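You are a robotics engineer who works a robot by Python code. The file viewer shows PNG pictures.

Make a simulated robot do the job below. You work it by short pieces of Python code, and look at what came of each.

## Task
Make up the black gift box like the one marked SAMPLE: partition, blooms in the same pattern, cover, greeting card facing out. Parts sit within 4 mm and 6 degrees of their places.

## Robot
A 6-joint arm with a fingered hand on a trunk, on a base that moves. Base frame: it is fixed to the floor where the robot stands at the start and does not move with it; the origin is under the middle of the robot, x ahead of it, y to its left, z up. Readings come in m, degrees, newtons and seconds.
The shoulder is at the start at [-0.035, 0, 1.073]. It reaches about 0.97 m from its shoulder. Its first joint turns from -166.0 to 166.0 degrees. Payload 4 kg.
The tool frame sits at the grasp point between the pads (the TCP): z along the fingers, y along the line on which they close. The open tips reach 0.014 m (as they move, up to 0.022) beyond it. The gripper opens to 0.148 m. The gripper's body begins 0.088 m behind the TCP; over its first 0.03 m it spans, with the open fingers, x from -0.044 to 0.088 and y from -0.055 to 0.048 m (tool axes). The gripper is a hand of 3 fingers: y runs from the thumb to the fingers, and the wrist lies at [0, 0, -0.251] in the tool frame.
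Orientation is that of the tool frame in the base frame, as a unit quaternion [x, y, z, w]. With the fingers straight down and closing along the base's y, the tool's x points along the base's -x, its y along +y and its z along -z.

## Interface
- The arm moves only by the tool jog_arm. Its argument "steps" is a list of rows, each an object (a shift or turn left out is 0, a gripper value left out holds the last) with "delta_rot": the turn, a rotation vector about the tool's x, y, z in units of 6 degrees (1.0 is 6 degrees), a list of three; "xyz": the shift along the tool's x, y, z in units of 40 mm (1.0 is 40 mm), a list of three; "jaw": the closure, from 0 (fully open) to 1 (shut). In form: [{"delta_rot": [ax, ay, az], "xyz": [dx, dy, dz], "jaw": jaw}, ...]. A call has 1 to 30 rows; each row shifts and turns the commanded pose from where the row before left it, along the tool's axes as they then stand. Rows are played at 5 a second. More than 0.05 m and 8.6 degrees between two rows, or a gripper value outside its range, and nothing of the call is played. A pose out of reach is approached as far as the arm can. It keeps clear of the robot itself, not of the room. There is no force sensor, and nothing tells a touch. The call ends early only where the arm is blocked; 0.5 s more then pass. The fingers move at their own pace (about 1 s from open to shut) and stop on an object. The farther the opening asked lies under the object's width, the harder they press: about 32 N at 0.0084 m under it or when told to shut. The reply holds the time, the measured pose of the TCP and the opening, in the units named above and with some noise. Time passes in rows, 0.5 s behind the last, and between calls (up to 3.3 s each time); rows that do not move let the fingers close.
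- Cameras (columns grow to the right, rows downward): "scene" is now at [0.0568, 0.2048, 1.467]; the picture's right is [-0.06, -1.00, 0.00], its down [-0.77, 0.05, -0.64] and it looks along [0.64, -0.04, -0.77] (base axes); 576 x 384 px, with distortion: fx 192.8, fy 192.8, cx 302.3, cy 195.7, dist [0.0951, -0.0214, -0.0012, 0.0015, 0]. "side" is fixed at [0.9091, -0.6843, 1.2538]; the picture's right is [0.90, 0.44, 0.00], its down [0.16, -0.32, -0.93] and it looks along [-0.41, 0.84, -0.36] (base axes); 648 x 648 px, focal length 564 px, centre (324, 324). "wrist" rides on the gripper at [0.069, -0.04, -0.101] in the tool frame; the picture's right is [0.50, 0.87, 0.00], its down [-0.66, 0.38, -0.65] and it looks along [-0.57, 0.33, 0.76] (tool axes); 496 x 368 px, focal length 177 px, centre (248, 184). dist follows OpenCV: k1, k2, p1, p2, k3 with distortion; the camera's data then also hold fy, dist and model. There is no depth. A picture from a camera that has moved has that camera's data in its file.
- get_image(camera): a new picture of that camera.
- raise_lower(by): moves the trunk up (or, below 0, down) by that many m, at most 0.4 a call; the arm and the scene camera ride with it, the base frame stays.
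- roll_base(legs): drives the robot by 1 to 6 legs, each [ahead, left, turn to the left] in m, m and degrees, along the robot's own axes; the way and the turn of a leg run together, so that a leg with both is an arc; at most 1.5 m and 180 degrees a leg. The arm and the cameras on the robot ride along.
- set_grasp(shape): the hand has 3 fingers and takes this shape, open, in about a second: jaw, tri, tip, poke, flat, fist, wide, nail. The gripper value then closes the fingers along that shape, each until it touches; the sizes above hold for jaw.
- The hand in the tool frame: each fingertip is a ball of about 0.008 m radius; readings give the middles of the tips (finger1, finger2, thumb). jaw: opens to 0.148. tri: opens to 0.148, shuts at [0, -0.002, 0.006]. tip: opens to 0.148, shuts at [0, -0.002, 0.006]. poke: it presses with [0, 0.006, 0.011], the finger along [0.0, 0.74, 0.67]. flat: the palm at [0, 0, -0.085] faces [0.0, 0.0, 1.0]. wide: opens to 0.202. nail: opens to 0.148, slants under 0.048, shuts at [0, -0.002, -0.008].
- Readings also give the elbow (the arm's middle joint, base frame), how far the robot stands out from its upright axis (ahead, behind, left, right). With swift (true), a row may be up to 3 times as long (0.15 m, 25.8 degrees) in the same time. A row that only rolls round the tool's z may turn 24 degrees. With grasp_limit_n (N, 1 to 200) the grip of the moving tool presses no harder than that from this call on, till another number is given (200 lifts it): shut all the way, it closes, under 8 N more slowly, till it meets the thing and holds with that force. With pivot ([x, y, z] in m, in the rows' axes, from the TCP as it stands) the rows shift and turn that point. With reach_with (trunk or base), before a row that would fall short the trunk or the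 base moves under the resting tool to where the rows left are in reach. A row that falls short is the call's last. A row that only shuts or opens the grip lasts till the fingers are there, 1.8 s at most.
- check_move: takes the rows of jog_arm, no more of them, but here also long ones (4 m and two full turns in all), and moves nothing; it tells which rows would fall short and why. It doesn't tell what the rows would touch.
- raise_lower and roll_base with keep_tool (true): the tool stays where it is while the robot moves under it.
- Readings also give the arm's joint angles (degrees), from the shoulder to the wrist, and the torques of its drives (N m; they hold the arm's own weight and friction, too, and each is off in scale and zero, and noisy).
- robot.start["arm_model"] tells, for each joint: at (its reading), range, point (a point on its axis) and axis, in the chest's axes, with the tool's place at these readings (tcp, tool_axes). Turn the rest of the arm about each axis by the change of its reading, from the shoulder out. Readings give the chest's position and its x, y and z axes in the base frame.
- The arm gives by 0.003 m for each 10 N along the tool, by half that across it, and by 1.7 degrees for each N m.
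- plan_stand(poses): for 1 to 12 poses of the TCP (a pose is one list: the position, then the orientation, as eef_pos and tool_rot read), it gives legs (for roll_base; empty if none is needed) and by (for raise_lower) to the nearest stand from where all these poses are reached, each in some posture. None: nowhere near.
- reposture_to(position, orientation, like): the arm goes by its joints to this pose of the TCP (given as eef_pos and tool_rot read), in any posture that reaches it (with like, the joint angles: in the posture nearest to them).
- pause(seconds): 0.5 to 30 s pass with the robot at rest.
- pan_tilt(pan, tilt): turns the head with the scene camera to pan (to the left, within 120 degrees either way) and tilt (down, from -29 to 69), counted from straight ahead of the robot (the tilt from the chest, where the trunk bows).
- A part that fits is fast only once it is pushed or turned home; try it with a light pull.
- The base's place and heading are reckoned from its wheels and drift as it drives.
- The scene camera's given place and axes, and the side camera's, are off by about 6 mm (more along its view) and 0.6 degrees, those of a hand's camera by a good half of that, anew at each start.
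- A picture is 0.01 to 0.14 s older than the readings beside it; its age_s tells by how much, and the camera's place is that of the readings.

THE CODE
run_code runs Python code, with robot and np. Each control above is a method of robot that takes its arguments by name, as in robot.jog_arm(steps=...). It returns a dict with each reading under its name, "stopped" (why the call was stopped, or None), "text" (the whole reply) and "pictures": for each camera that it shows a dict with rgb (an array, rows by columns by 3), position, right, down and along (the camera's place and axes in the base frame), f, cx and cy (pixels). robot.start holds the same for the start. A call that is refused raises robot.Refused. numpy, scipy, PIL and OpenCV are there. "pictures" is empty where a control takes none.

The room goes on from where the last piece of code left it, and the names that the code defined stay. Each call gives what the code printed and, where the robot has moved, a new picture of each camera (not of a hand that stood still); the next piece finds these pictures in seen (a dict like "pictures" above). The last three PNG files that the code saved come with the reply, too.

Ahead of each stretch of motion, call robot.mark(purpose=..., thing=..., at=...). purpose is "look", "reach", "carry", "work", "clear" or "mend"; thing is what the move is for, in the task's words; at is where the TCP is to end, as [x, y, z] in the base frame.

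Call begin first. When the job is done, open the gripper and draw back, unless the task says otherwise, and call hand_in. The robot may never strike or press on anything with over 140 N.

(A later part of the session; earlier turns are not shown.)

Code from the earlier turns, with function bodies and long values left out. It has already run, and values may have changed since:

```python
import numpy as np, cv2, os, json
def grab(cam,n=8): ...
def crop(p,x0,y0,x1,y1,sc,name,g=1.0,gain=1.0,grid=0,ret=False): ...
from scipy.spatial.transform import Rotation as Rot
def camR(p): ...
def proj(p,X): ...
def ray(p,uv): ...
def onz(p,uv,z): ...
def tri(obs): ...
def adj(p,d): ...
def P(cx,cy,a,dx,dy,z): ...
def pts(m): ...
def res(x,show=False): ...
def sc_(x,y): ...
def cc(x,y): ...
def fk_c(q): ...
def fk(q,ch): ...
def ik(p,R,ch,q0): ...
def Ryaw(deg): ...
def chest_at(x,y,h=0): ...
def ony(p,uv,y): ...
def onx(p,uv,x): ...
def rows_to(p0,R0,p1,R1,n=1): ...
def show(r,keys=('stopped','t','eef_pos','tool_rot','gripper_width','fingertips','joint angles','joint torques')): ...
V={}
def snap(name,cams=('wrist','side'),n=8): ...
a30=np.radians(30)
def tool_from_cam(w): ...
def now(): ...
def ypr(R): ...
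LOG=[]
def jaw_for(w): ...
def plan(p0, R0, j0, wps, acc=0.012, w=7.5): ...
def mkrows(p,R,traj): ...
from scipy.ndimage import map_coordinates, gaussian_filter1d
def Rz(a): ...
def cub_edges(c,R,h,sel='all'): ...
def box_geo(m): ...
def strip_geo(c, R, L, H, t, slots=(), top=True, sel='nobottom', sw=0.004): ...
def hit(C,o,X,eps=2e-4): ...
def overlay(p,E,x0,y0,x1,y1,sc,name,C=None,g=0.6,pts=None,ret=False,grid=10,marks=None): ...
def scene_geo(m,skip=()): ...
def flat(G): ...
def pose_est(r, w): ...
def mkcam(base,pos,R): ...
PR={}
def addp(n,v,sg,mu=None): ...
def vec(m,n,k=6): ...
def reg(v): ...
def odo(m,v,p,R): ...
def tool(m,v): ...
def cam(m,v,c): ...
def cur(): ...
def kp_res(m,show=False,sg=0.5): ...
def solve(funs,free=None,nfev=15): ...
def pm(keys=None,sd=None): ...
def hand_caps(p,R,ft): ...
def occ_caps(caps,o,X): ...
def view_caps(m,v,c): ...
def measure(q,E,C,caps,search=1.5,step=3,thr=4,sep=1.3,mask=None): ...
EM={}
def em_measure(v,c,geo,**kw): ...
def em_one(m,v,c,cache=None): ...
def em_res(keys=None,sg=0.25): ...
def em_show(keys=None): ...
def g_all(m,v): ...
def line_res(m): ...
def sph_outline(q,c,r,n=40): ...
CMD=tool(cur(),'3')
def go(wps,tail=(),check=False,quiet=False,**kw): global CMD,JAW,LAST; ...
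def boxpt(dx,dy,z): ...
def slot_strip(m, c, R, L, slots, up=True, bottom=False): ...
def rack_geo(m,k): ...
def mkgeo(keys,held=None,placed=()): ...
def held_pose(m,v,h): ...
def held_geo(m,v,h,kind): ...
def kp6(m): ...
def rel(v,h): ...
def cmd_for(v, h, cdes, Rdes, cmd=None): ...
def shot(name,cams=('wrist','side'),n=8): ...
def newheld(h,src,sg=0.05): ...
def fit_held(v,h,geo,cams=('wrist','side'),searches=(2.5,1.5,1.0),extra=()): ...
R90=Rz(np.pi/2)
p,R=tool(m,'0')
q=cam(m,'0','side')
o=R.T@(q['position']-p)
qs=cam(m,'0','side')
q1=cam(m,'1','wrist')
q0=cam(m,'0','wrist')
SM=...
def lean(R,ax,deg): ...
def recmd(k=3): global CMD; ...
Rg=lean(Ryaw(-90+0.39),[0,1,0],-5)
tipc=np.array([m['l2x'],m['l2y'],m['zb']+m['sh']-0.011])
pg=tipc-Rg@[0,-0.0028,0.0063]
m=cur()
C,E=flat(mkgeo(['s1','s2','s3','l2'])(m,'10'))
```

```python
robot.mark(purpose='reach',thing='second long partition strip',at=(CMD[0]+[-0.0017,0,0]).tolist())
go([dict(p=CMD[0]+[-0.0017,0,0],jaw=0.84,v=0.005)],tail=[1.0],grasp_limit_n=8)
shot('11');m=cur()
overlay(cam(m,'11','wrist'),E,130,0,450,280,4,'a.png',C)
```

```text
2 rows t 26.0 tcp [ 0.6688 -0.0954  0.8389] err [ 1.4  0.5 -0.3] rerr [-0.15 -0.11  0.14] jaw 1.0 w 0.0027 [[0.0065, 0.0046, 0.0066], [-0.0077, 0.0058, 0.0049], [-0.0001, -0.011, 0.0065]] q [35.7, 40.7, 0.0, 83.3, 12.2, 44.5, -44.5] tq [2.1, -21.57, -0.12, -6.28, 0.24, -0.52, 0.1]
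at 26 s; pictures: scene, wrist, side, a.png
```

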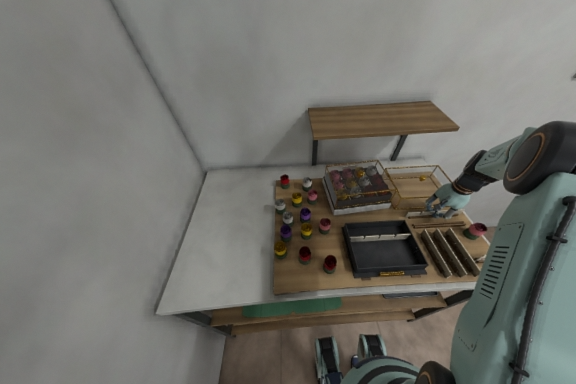

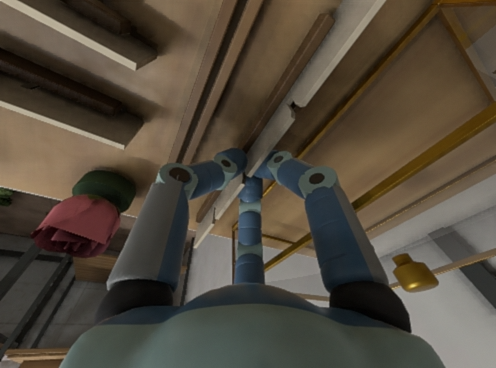

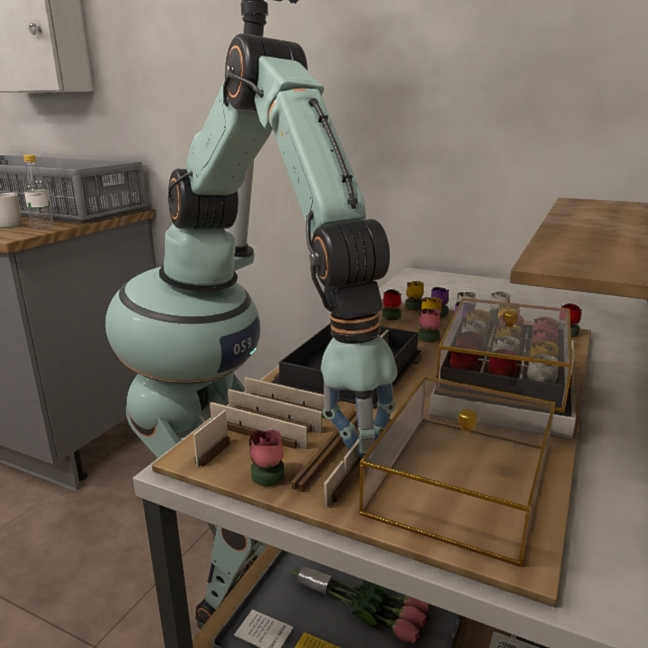

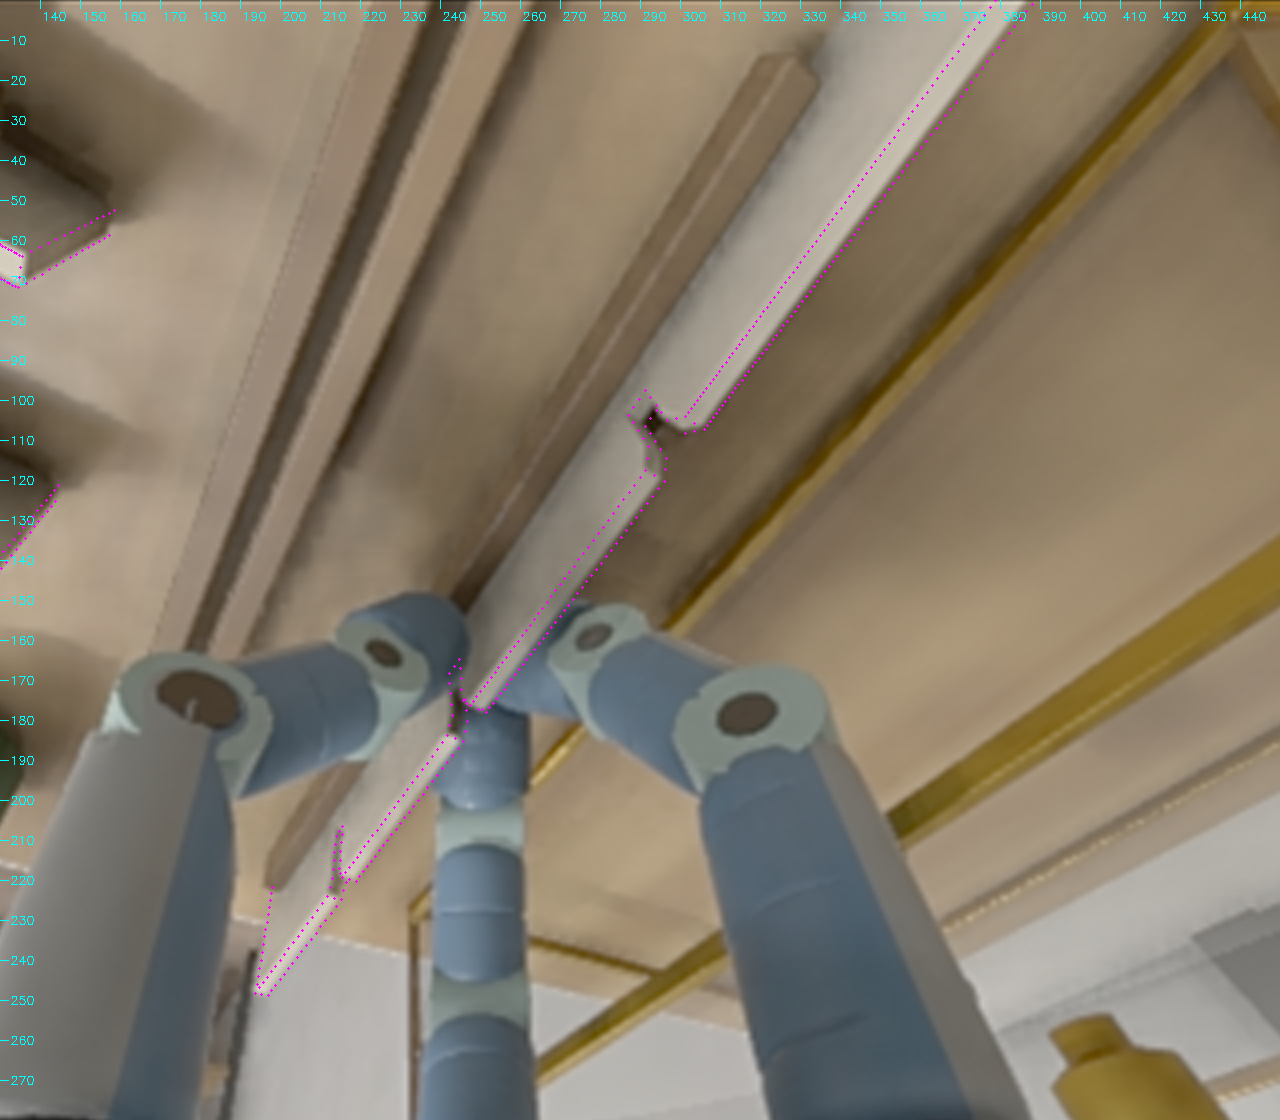

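```python
def placed_geo(m,k):
    c=np.array([m['bx'],m['by'],0])+Rz(m['ba'])@[m[k+'_x'],m[k+'_y'],m[k+'_z']];R=Rz(m['ba']+(np.pi/2 if k[0]=='L' else 0)+m[k+'_w'])@Rot.from_euler('xy',[m[k+'_r'],m[k+'_p']]).as_matrix()
    if k[0]=='L': return slot_strip(m,c,R,m['ll'],(-1,0,1))
    return strip_geo(c,R,m['sl'],m['sh'],m['st'])
def addplaced(k,x,y):
    for n,v,sg in(('x',x,0.002),('y',y,0.002),('z',0.8488,0.003),('w',0,0.01),('r',0,0.03),('p',0,0.01)): addp(k+'_'+n,v,sg)
m=cur();addplaced('LF',m['pit']/2,0)
ph=boxpt(-m['pit']/2+0.004,0,0.892);Rh=lean(Ryaw(-90+0.33),[0,1,0],-1)
robot.mark(purpose='carry',thing='second long partition strip',at=ph.tolist())
go([dict(p=CMD[0]+[0,0,0.02],v=0.01,b=0.005),dict(p=CMD[0]+[-0.005,0,0.066],v=0.025,b=0.03),dict(p=ph+[0.006,-0.02,0.012],R=Rh,v=0.04,b=0.02),dict(p=ph,v=0.015)])
shot('12');newheld('he',[0,-0.0035,-0.004,0,0,0]);g12=mkgeo(['box','s1','s2','s3'],('he','l'),['LF'])
m=cur();C,E=flat(g12(m,'12'))
overlay(cam(m,'12','wrist'),E,90,0,460,260,3.5,'b.png',C)
overlay(cam(m,'12','side'),E,290,295,425,390,10,'c.png',C)
```

```text
15 rows t 29.5 tcp [0.5221 0.1528 0.8914] err [ 0.1  0.1 -0.6] rerr [ 0.2  -0.07  0.04] jaw 1.0 w 0.001 [[0.0061, 0.0029, 0.0056], [-0.0057, 0.0034, 0.0037], [0.0, -0.0076, 0.0054]] q [15.5, 8.4, 0.0, 131.0, 6.0, 30.4, -21.1] tq [0.81, -11.76, -0.27, -4.73, 0.07, 0.06, -0.01]
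at 29 s; pictures: scene, wrist, side, b.png, c.png
```

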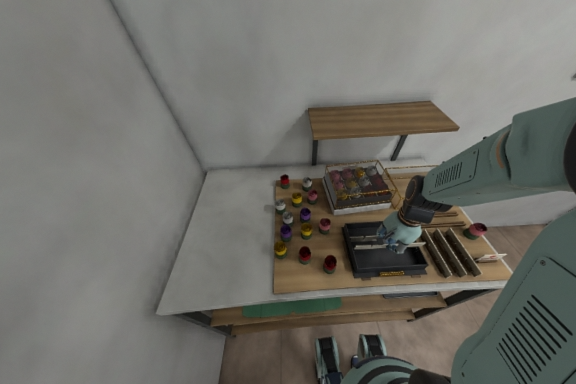

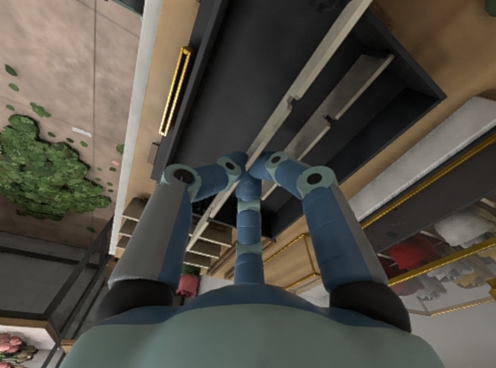

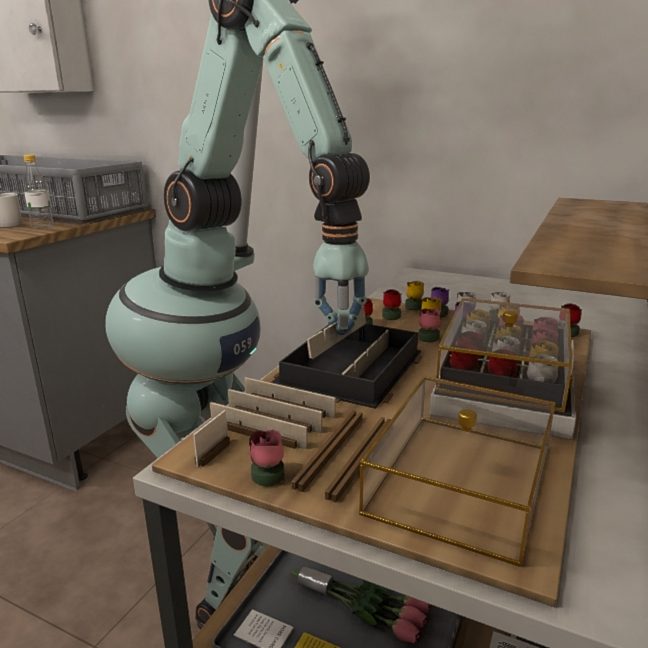

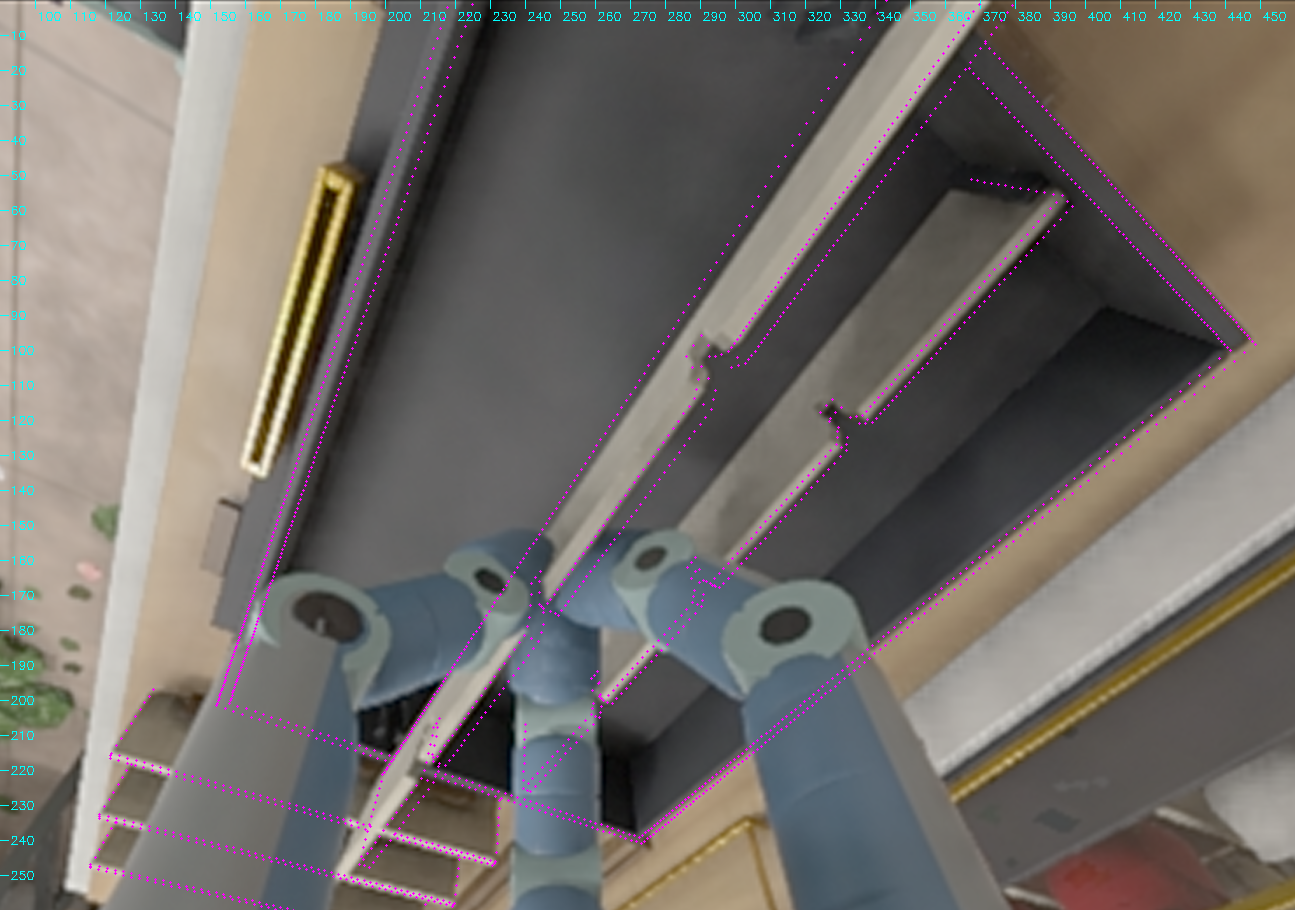

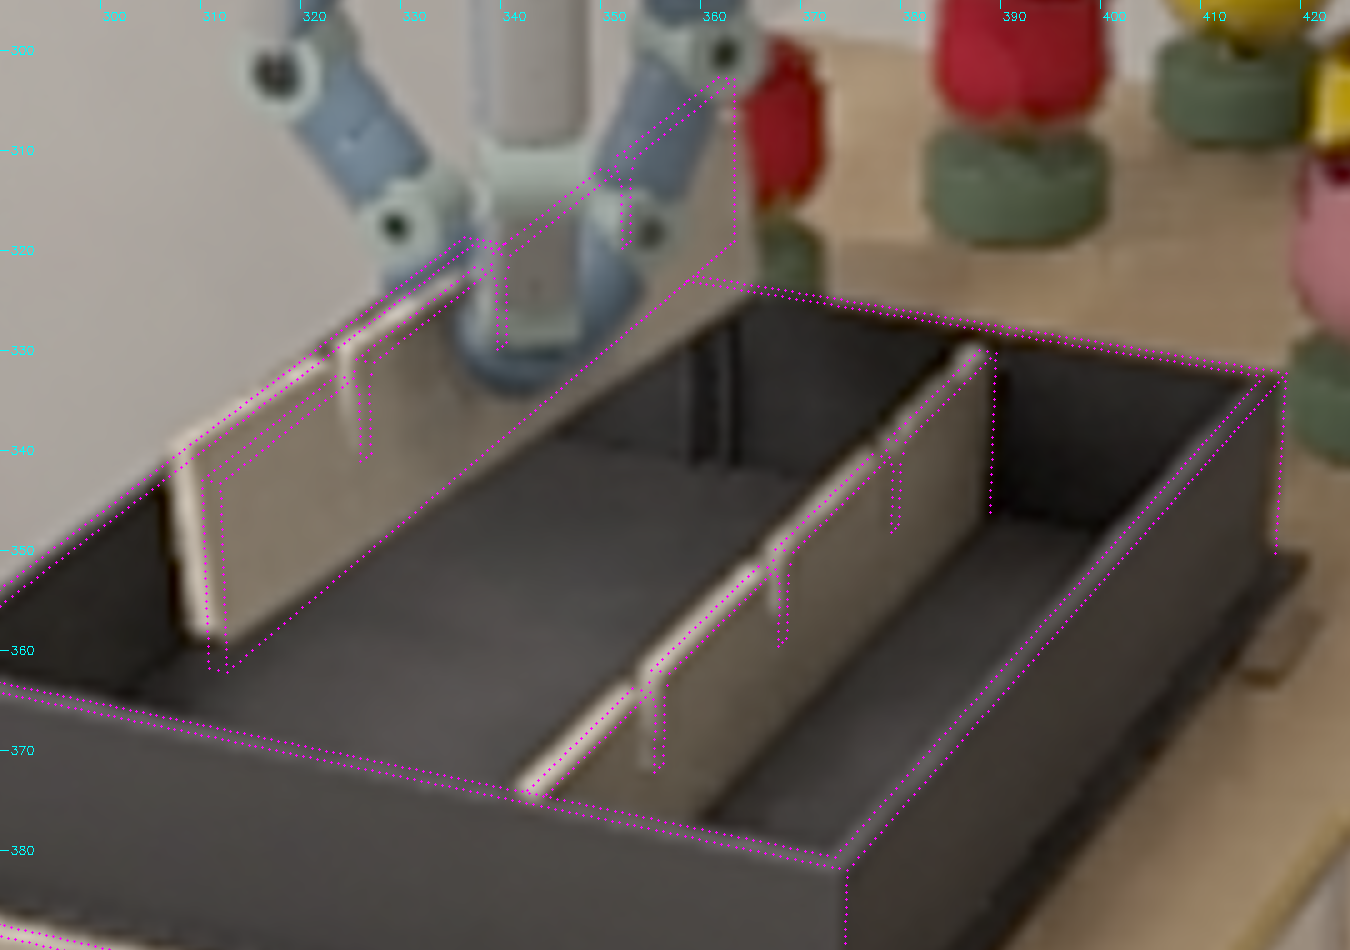

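```python
def init_held(v,h,obs):
    def f(m):
        c,R=held_pose(m,v,h);return np.concatenate([(proj(cam(m,v,cn),c+R@np.array(X))[0]-uv)/0.7 for cn,X,uv in obs])
    solve([f],free=lambda k:k.startswith(h) and k[len(h):].isdigit());print('init',vec(cur(),h),np.round(f(cur())*0.7,1))
m=cur();L=m['ll']/2;H=m['sh'];pit=m['pit']
init_held('12','he',[('side',(-L,0,0),(308.1,339.2)),('side',(-L,0,-H),(310.7,358.7)),('side',(L,-0.0017,-H),(365.7,324.3)),
 ('wrist',(-pit+0.004,0,0),(210.9,217.1)),('wrist',(-pit-0.004,0,0),(205.7,222.3)),('wrist',(pit+0.004,0,0),(297,98.5)),('wrist',(pit-0.004,0,0),(288,111.5))])
LFk=[k for k in PR if k.startswith('LF_')]
c,R=fit_held('12','he',g12,extra=LFk,searches=(2.5,1.5,1.0,1.0));pm(LFk)
m=cur();C,E=flat(g12(m,'12'))
overlay(cam(m,'12','wrist'),E,130,0,460,260,4,'b.png',C)
overlay(cam(m,'12','side'),E,290,295,425,390,10,'c.png',C)
```

```text
init [ 0.0001 -0.0061 -0.0018 -0.0985 -0.0691  0.0331] [-0.6  0.4 -1.4  0.5 -0.6 -0.  -0.2  0.3  1.1  0.4  0.4 -0.2 -0.1 -0.1]
12 wrist 817 mad 0.13 rms 0.25 | 12 side 310 mad 0.22 rms 0.35 | 
in hand [-0.0007 -0.0064 -0.0025 -0.1395 -0.0569  0.025 ] sd [0.1 0.1 0.2 2.5 3.  0.9] dv [ 1.5  0.   0.1 -0.5 -0.8 -4.1]
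top mid in box [-0.0283 -0.0006  0.8939] euler [-9.1473  2.9507 88.0871]
LF_x=0.0283 LF_y=-0.0003 LF_z=0.8520 LF_w=-0.0012 LF_r=0.0822 LF_p=-0.0041
at 29 s; pictures: b.png, c.png
```

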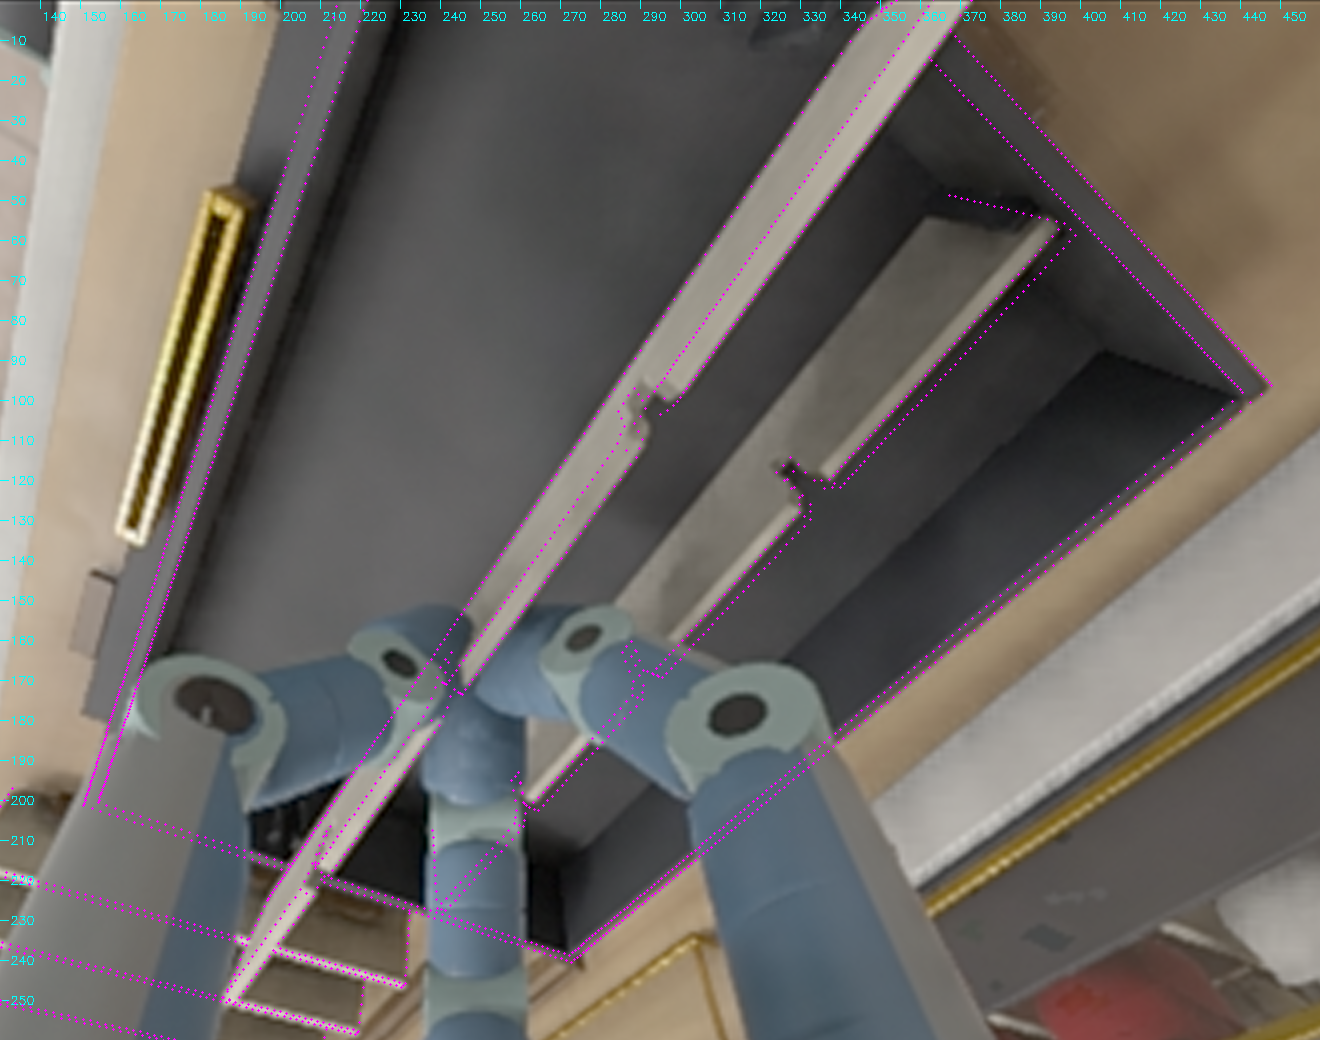

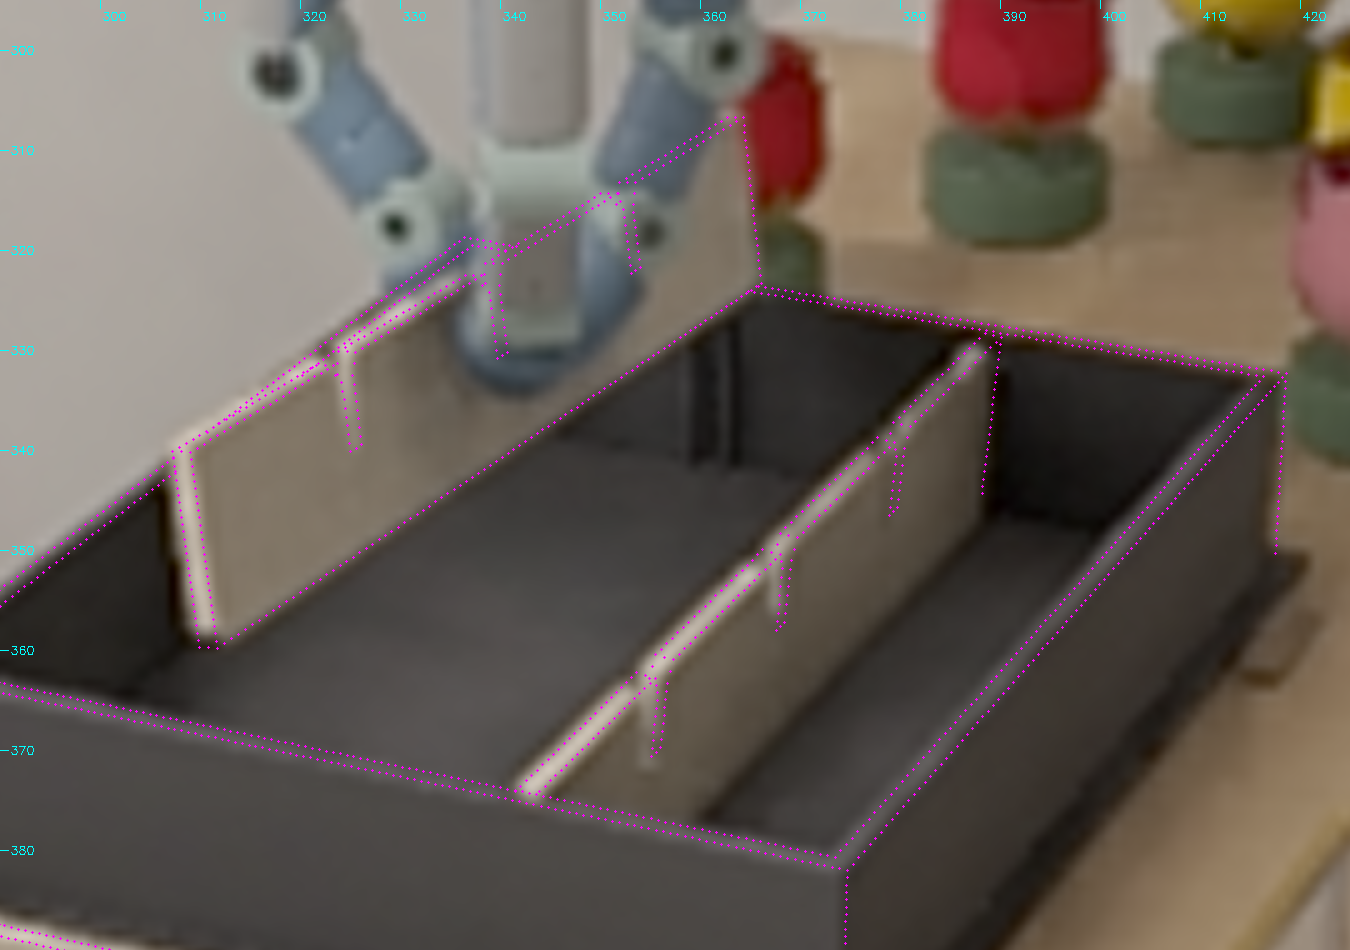

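```python
class Ed(tuple): pass
def tag(E):
    # paired long edges of a thin plate: the narrow face between them is the brighter side
    out=[Ed(e) for e in E]
    for i,e in enumerate(out):
        e.ref=None
        for j,f in enumerate(out):
            d0=f[0]-e[0];d1=f[1]-e[1]
            if i!=j and 0.0015<np.linalg.norm(d0)<0.0037 and np.linalg.norm(d0-d1)<1e-5 and np.linalg.norm(e[1]-e[0])>0.02 and abs(d0[2])<0.001: e.ref=j-i
    return out
def measure(q,E,C,caps,search=1.5,step=3,thr=4,sep=1.3,mask=None,refs=None,score=False):
    img=q['rgb'];H,W=img.shape[:2];out=[];o=q['position'];ss=np.arange(-search-1.5,search+1.51,0.125);S=[]
    for i,(a,b) in enumerate(E):
        t=np.linspace(0,1,400 if np.linalg.norm(b-a)>0.02 else 60);X=a+t[:,None]*(b-a);z=(X-o)@q['along'];ok=z>0.02
        if ok.sum()<3: continue
        t=t[ok];X=X[ok];u=proj(q,X);sl=np.r_[0,np.cumsum(np.linalg.norm(np.diff(u,axis=0),axis=1))]
        vis=(u[:,0]>4)&(u[:,0]<W-4)&(u[:,1]>4)&(u[:,1]<H-4)
        if not vis.any(): continue
        vis&=~hit(C,o,X)&~occ_caps(caps,o,X)
        if 'dist' not in q and q['f']<200: vis&=u[:,1]<280
        if mask is not None: vis&=~mask(u)
        S.append((i,t,u,sl,vis,X))
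    VV={x[0]:x for x in S}
    for i,t,u,sl,vis,X in S:
        if sl[-1]<3.2 or not vis.any(): continue
        oth=[x[2][x[4]] for x in S if x[0]!=i and x[4].any()];oth=np.concatenate(oth) if oth else np.zeros((0,2))
        for s_ in (np.arange(2,sl[-1]-1.99,step) if sl[-1]>8 else np.linspace(1.55,sl[-1]-1.55,max(1,int(sl[-1]/2)))):
            k0,k,k1=np.searchsorted(sl,[s_-1.5,s_,s_+1.5]);k1=min(k1,len(sl)-1)
            if not vis[k0:k1+1].all() or k1==k0: continue
            tg=u[k1]-u[k0];tg/=np.linalg.norm(tg);n=np.array([-tg[1],tg[0]])
            dv=oth-u[k];dd_=np.linalg.norm(dv,axis=1);par=abs(dv@tg)<0.7;dn=dd_[par].min() if par.any() else 9
            pol=0
            if refs is not None and refs[i] is not None:
                j=i+refs[i];pol=np.sign((proj(q,X[k]+E[j][0]-E[i][0])[0]-u[k])@n)
            if dn<sep: continue
            g=u[k]+ss[:,None,None]*n+np.linspace(-1,1,3)[None,:,None]*tg-0.5
            x0,y0=np.maximum(np.floor(u[k]).astype(int)-10,0);sub=img[y0:y0+21,x0:x0+21]
            pr=np.stack([map_coordinates(sub[...,c],[g[...,1]-y0,g[...,0]-x0],order=3,mode='nearest').mean(1) for c in range(3)],1)
            gv=gaussian_filter1d(pr,3,axis=0,order=1,mode='nearest')/0.125;gr=np.linalg.norm(gv,axis=1)/1.73
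            if pol and dn<9 and VV.get(i+refs[i]) is not None and VV[i+refs[i]][4][min(k,len(VV[i+refs[i]][4])-1)]: gr=gr*(gv.sum(1)*pol>0);lim=search
            else: lim=min(search,max(0.6*dn,0.7))
            pk=[j for j in range(1,len(ss)-1) if gr[j]>gr[j-1]>0 and gr[j]>=gr[j+1]>0 and abs(ss[j])<=lim and gr[j]>thr]
            if not pk: continue
            j=max(pk,key=lambda j:gr[j]*np.exp(-ss[j]**2/(2*(0.6*search)**2)))
            if gr[j]<0.3*gr.max(): continue
            dd=ss[j]+0.125*0.5*(gr[j-1]-gr[j+1])/(gr[j-1]-2*gr[j]+gr[j+1])
            out.append((i,t[k],*(u[k]+dd*n),*n,min(1,gr[j]/15)*(1 if dn>2.2 else 0.6)))
    return np.array(out).reshape(-1,7)
def em_measure(v,c,geo,**kw):
    m=cur();G=geo(m,v);C,E=flat(G);refs=sum([[None]*len(g[1]) if k in('box','cover') else [e.ref for e in tag(g[1])] for k,g in G.items()],[])
    EM[(v,c)]=(geo,measure(cam(m,v,c),E,C,view_caps(m,v,c),refs=refs,**kw))
def scan(v,c,geo,key,par,rng=0.003):
    m=cur();q=cam(m,v,c);gy,gx=np.gradient(cv2.GaussianBlur(q['rgb'].mean(2),(0,0),0.5));caps=view_caps(m,v,c);x0=m[par];sc=[];ds=np.arange(-rng,rng+1e-9,0.0002)
    for d in ds:
        m[par]=x0+d;G=geo(m,v);C=flat(G)[0];tot=0
        for a,b in G[key][1]:
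            if np.linalg.norm(b-a)>0.036: continue
            X=a+np.linspace(.15,.85,8)[:,None]*(b-a);u=proj(q,X);ok=~hit(C,q['position'],X)&~occ_caps(caps,q['position'],X)&(u.min(1)>3)&(u[:,0]<q['rgb'].shape[1]-3)&(u[:,1]<q['rgb'].shape[0]-3)
            tg=u[-1]-u[0];l=np.linalg.norm(tg);n=np.array([-tg[1],tg[0]])/l;co=(u[ok]-0.5).T[::-1]
            tot+=l*abs(map_coordinates(gx,co,order=1)*n[0]+map_coordinates(gy,co,order=1)*n[1]).sum()
        sc.append(tot)
    b=ds[int(np.argmax(sc))];PR[par][0]=x0+b;print('scan',par,round(b*1000,1),np.round(np.array(sc)[::2]/max(sc),2));return b
for k in LFk: PR[k][0]=PR[k][1]
PR['LF_x'][0]-=0.001
for i in range(6): PR['v12_%d'%i][0]=0
c,R=fit_held('12','he',g12,extra=LFk,searches=(2.5,1.5))
scan('12','wrist',g12,'held','he0');scan('12','wrist',g12,'pLF','LF_y')
c,R=fit_held('12','he',g12,extra=LFk,searches=(1.0,1.0));pm(LFk)
m=cur();C,E=flat(g12(m,'12'))
overlay(cam(m,'12','wrist'),E,130,0,460,260,4,'b.png',C)
overlay(cam(m,'12','wrist'),E,270,80,350,140,15,'a.png',C)
overlay(cam(m,'12','side'),E,290,295,425,390,10,'c.png',C)
```

```text
12 wrist 845 mad 0.14 rms 0.25 | 12 side 309 mad 0.22 rms 0.36 | 
in hand [-0.0007 -0.0063 -0.0023 -0.1388 -0.0554  0.0248] sd [0.1 0.1 0.2 2.5 2.8 0.8] dv [ 1.4  0.   0.1 -0.7 -0.7 -4.1]
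top mid in box [-0.0282 -0.0006  0.8937] euler [-9.1002  2.8768 88.1125]
scan he0 1.6 [0.49 0.48 0.49 0.5  0.55 0.59 0.68 0.8  0.81 0.85 0.84 0.97 0.99 0.83 0.64 0.54]
scan LF_y 0.2 [0.4  0.31 0.26 0.27 0.32 0.46 0.68 0.92 1.   0.87 0.65 0.47 0.35 0.24 0.23 0.26]
12 wrist 892 mad 0.14 rms 0.24 | 12 side 305 mad 0.24 rms 0.37 | 
in hand [ 0.0011 -0.0064 -0.0025 -0.1386 -0.0642  0.0273] sd [0.1 0.1 0.2 2.4 3.1 1. ] dv [ 1.4 -0.1  0.1  0.3 -1.4 -3.9]
top mid in box [-0.0283  0.0011  0.8938] euler [-9.1496  3.306  87.934 ]
LF_x=0.0265 LF_y=-0.0004 LF_z=0.8496 LF_w=-0.0040 LF_r=0.0363 LF_p=-0.0031
at 29 s; pictures: b.png, a.png, c.png
```

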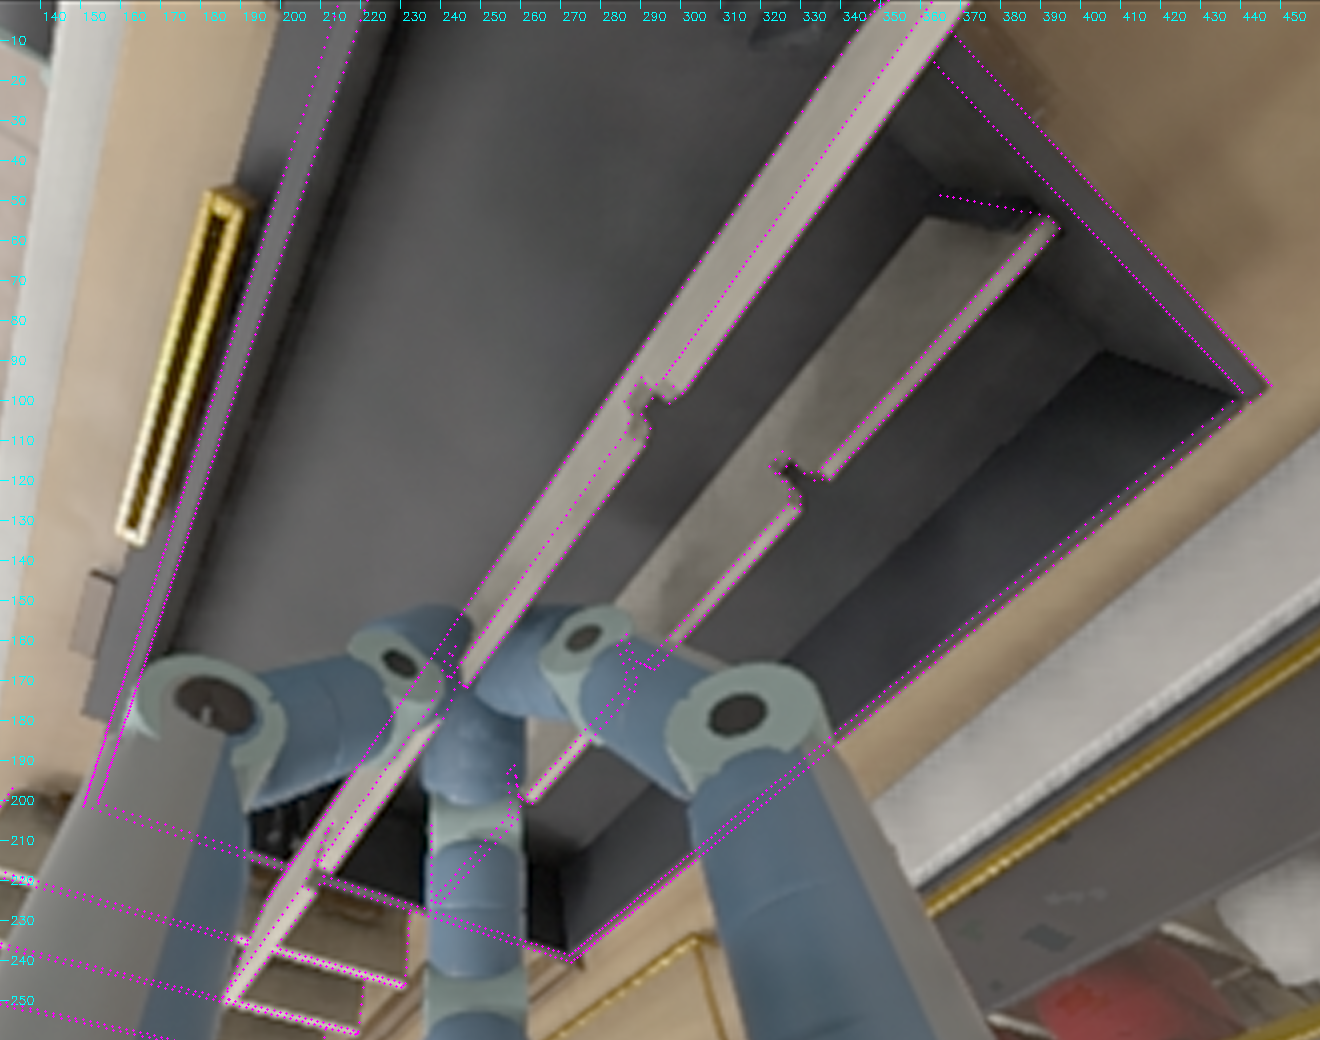

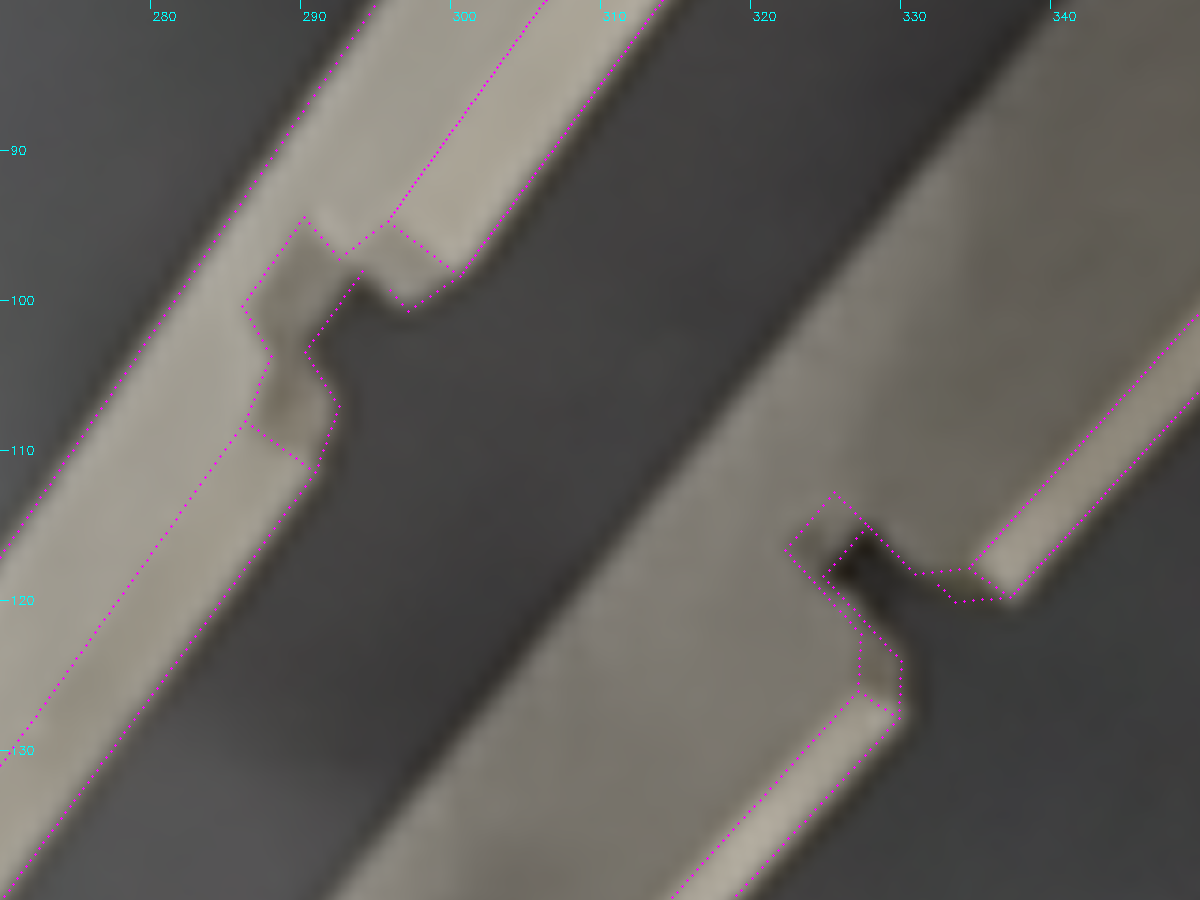

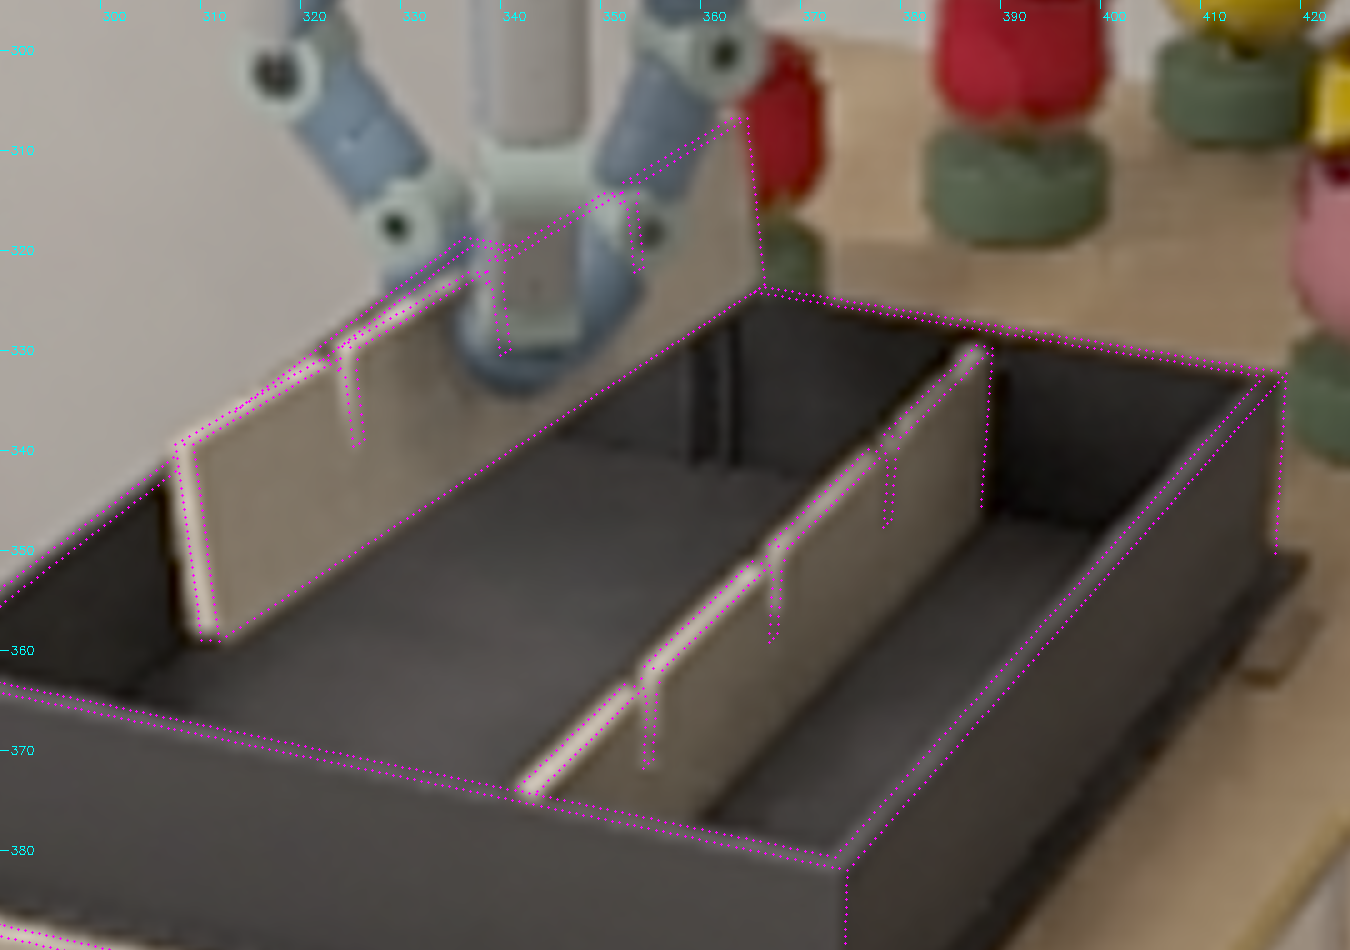

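```python
BX=['bx','by','ba']
def loosen():
    for k,sg in zip(BX,(0.001,0.001,0.006)): PR[k][1]=PR[k][0];PR[k][2]=sg
pm(BX);loosen()
c,R=fit_held('12','he',g12,extra=LFk+BX,searches=(1.5,1.0));pm(LFk+BX)
m=cur();p1,R1=cmd_for('12','he',[-m['pit']/2,0,0.8878],R90)
print(p1,ypr(R1))
robot.mark(purpose='carry',thing='second long partition strip',at=p1.tolist())
go([dict(p=p1,R=R1,v=0.006)])
shot('13');newheld('hf',vec(cur(),'he'));g13=mkgeo(['box','s1','s2','s3'],('hf','l'),['LF']);loosen()
c,R=fit_held('13','hf',g13,extra=LFk+BX);m=cur();pm(LFk+BX)
for x in(-1,1): print('bottom end',c+R@[x*m['ll']/2,0,-m['sh']])
C,E=flat(g13(m,'13'))
overlay(cam(m,'13','wrist'),E,130,0,460,260,4,'b.png',C)
overlay(cam(m,'13','side'),E,290,295,425,390,10,'c.png',C)
```

```text
bx=0.5455 by=0.1529 ba=0.3329
12 wrist 893 mad 0.10 rms 0.22 | 12 side 308 mad 0.18 rms 0.23 | 
in hand [ 0.001  -0.0062 -0.0019 -0.1383 -0.0657  0.0276] sd [0.1 0.1 0.2 2.4 3.1 0.9] dv [ 0.7 -0.2  0.1  0.6 -0.6 -1.3]
top mid in box [-0.0279  0.0009  0.8933] euler [-9.0856  3.3746 88.05  ]
LF_x=0.0269 LF_y=-0.0003 LF_z=0.8491 LF_w=-0.0032 LF_r=0.0287 LF_p=-0.0020 bx=0.5445 by=0.1529 ba=0.3437
[0.5222 0.1522 0.8856] [ -7.9846   3.6308 -88.2731]
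2 rows t 30.4 tcp [0.5221 0.1512 0.8854] err [-0.2 -1.  -0.2] rerr [ 0.13 -0.21  0.1 ] jaw 1.0 w 0.001 [[0.0051, 0.0033, 0.0052], [-0.0057, 0.0034, 0.0037], [0.0, -0.0076, 0.0054]] q [16.1, 14.0, 0.0, 123.3, 5.6, 42.1, -22.9] tq [1.07, -14.42, 0.18, -4.12, 0.03, 0.13, -0.01]
13 wrist 964 mad 0.10 rms 0.23 | 13 side 320 mad 0.20 rms 0.26 | 
in hand [ 0.0011 -0.0063 -0.0023 -0.1382 -0.065   0.033 ] sd [0.1 0.1 0.2 2.4 3.2 1. ] dv [ 1.1  0.2  0.3  0.  -0.9 -0.8]
top mid in box [-0.0273 -0.0007  0.8888] euler [-0.1574  0.0854 89.8129]
LF_x=0.0270 LF_y=-0.0003 LF_z=0.8490 LF_w=-0.0022 LF_r=0.0194 LF_p=-0.0011 bx=0.5445 by=0.1530 ba=0.3426
bottom end [-0.0275 -0.1078  0.8561]
bottom end [-0.0268  0.1063  0.8558]
at 30 s; pictures: scene, wrist, side, b.png, c.png
```

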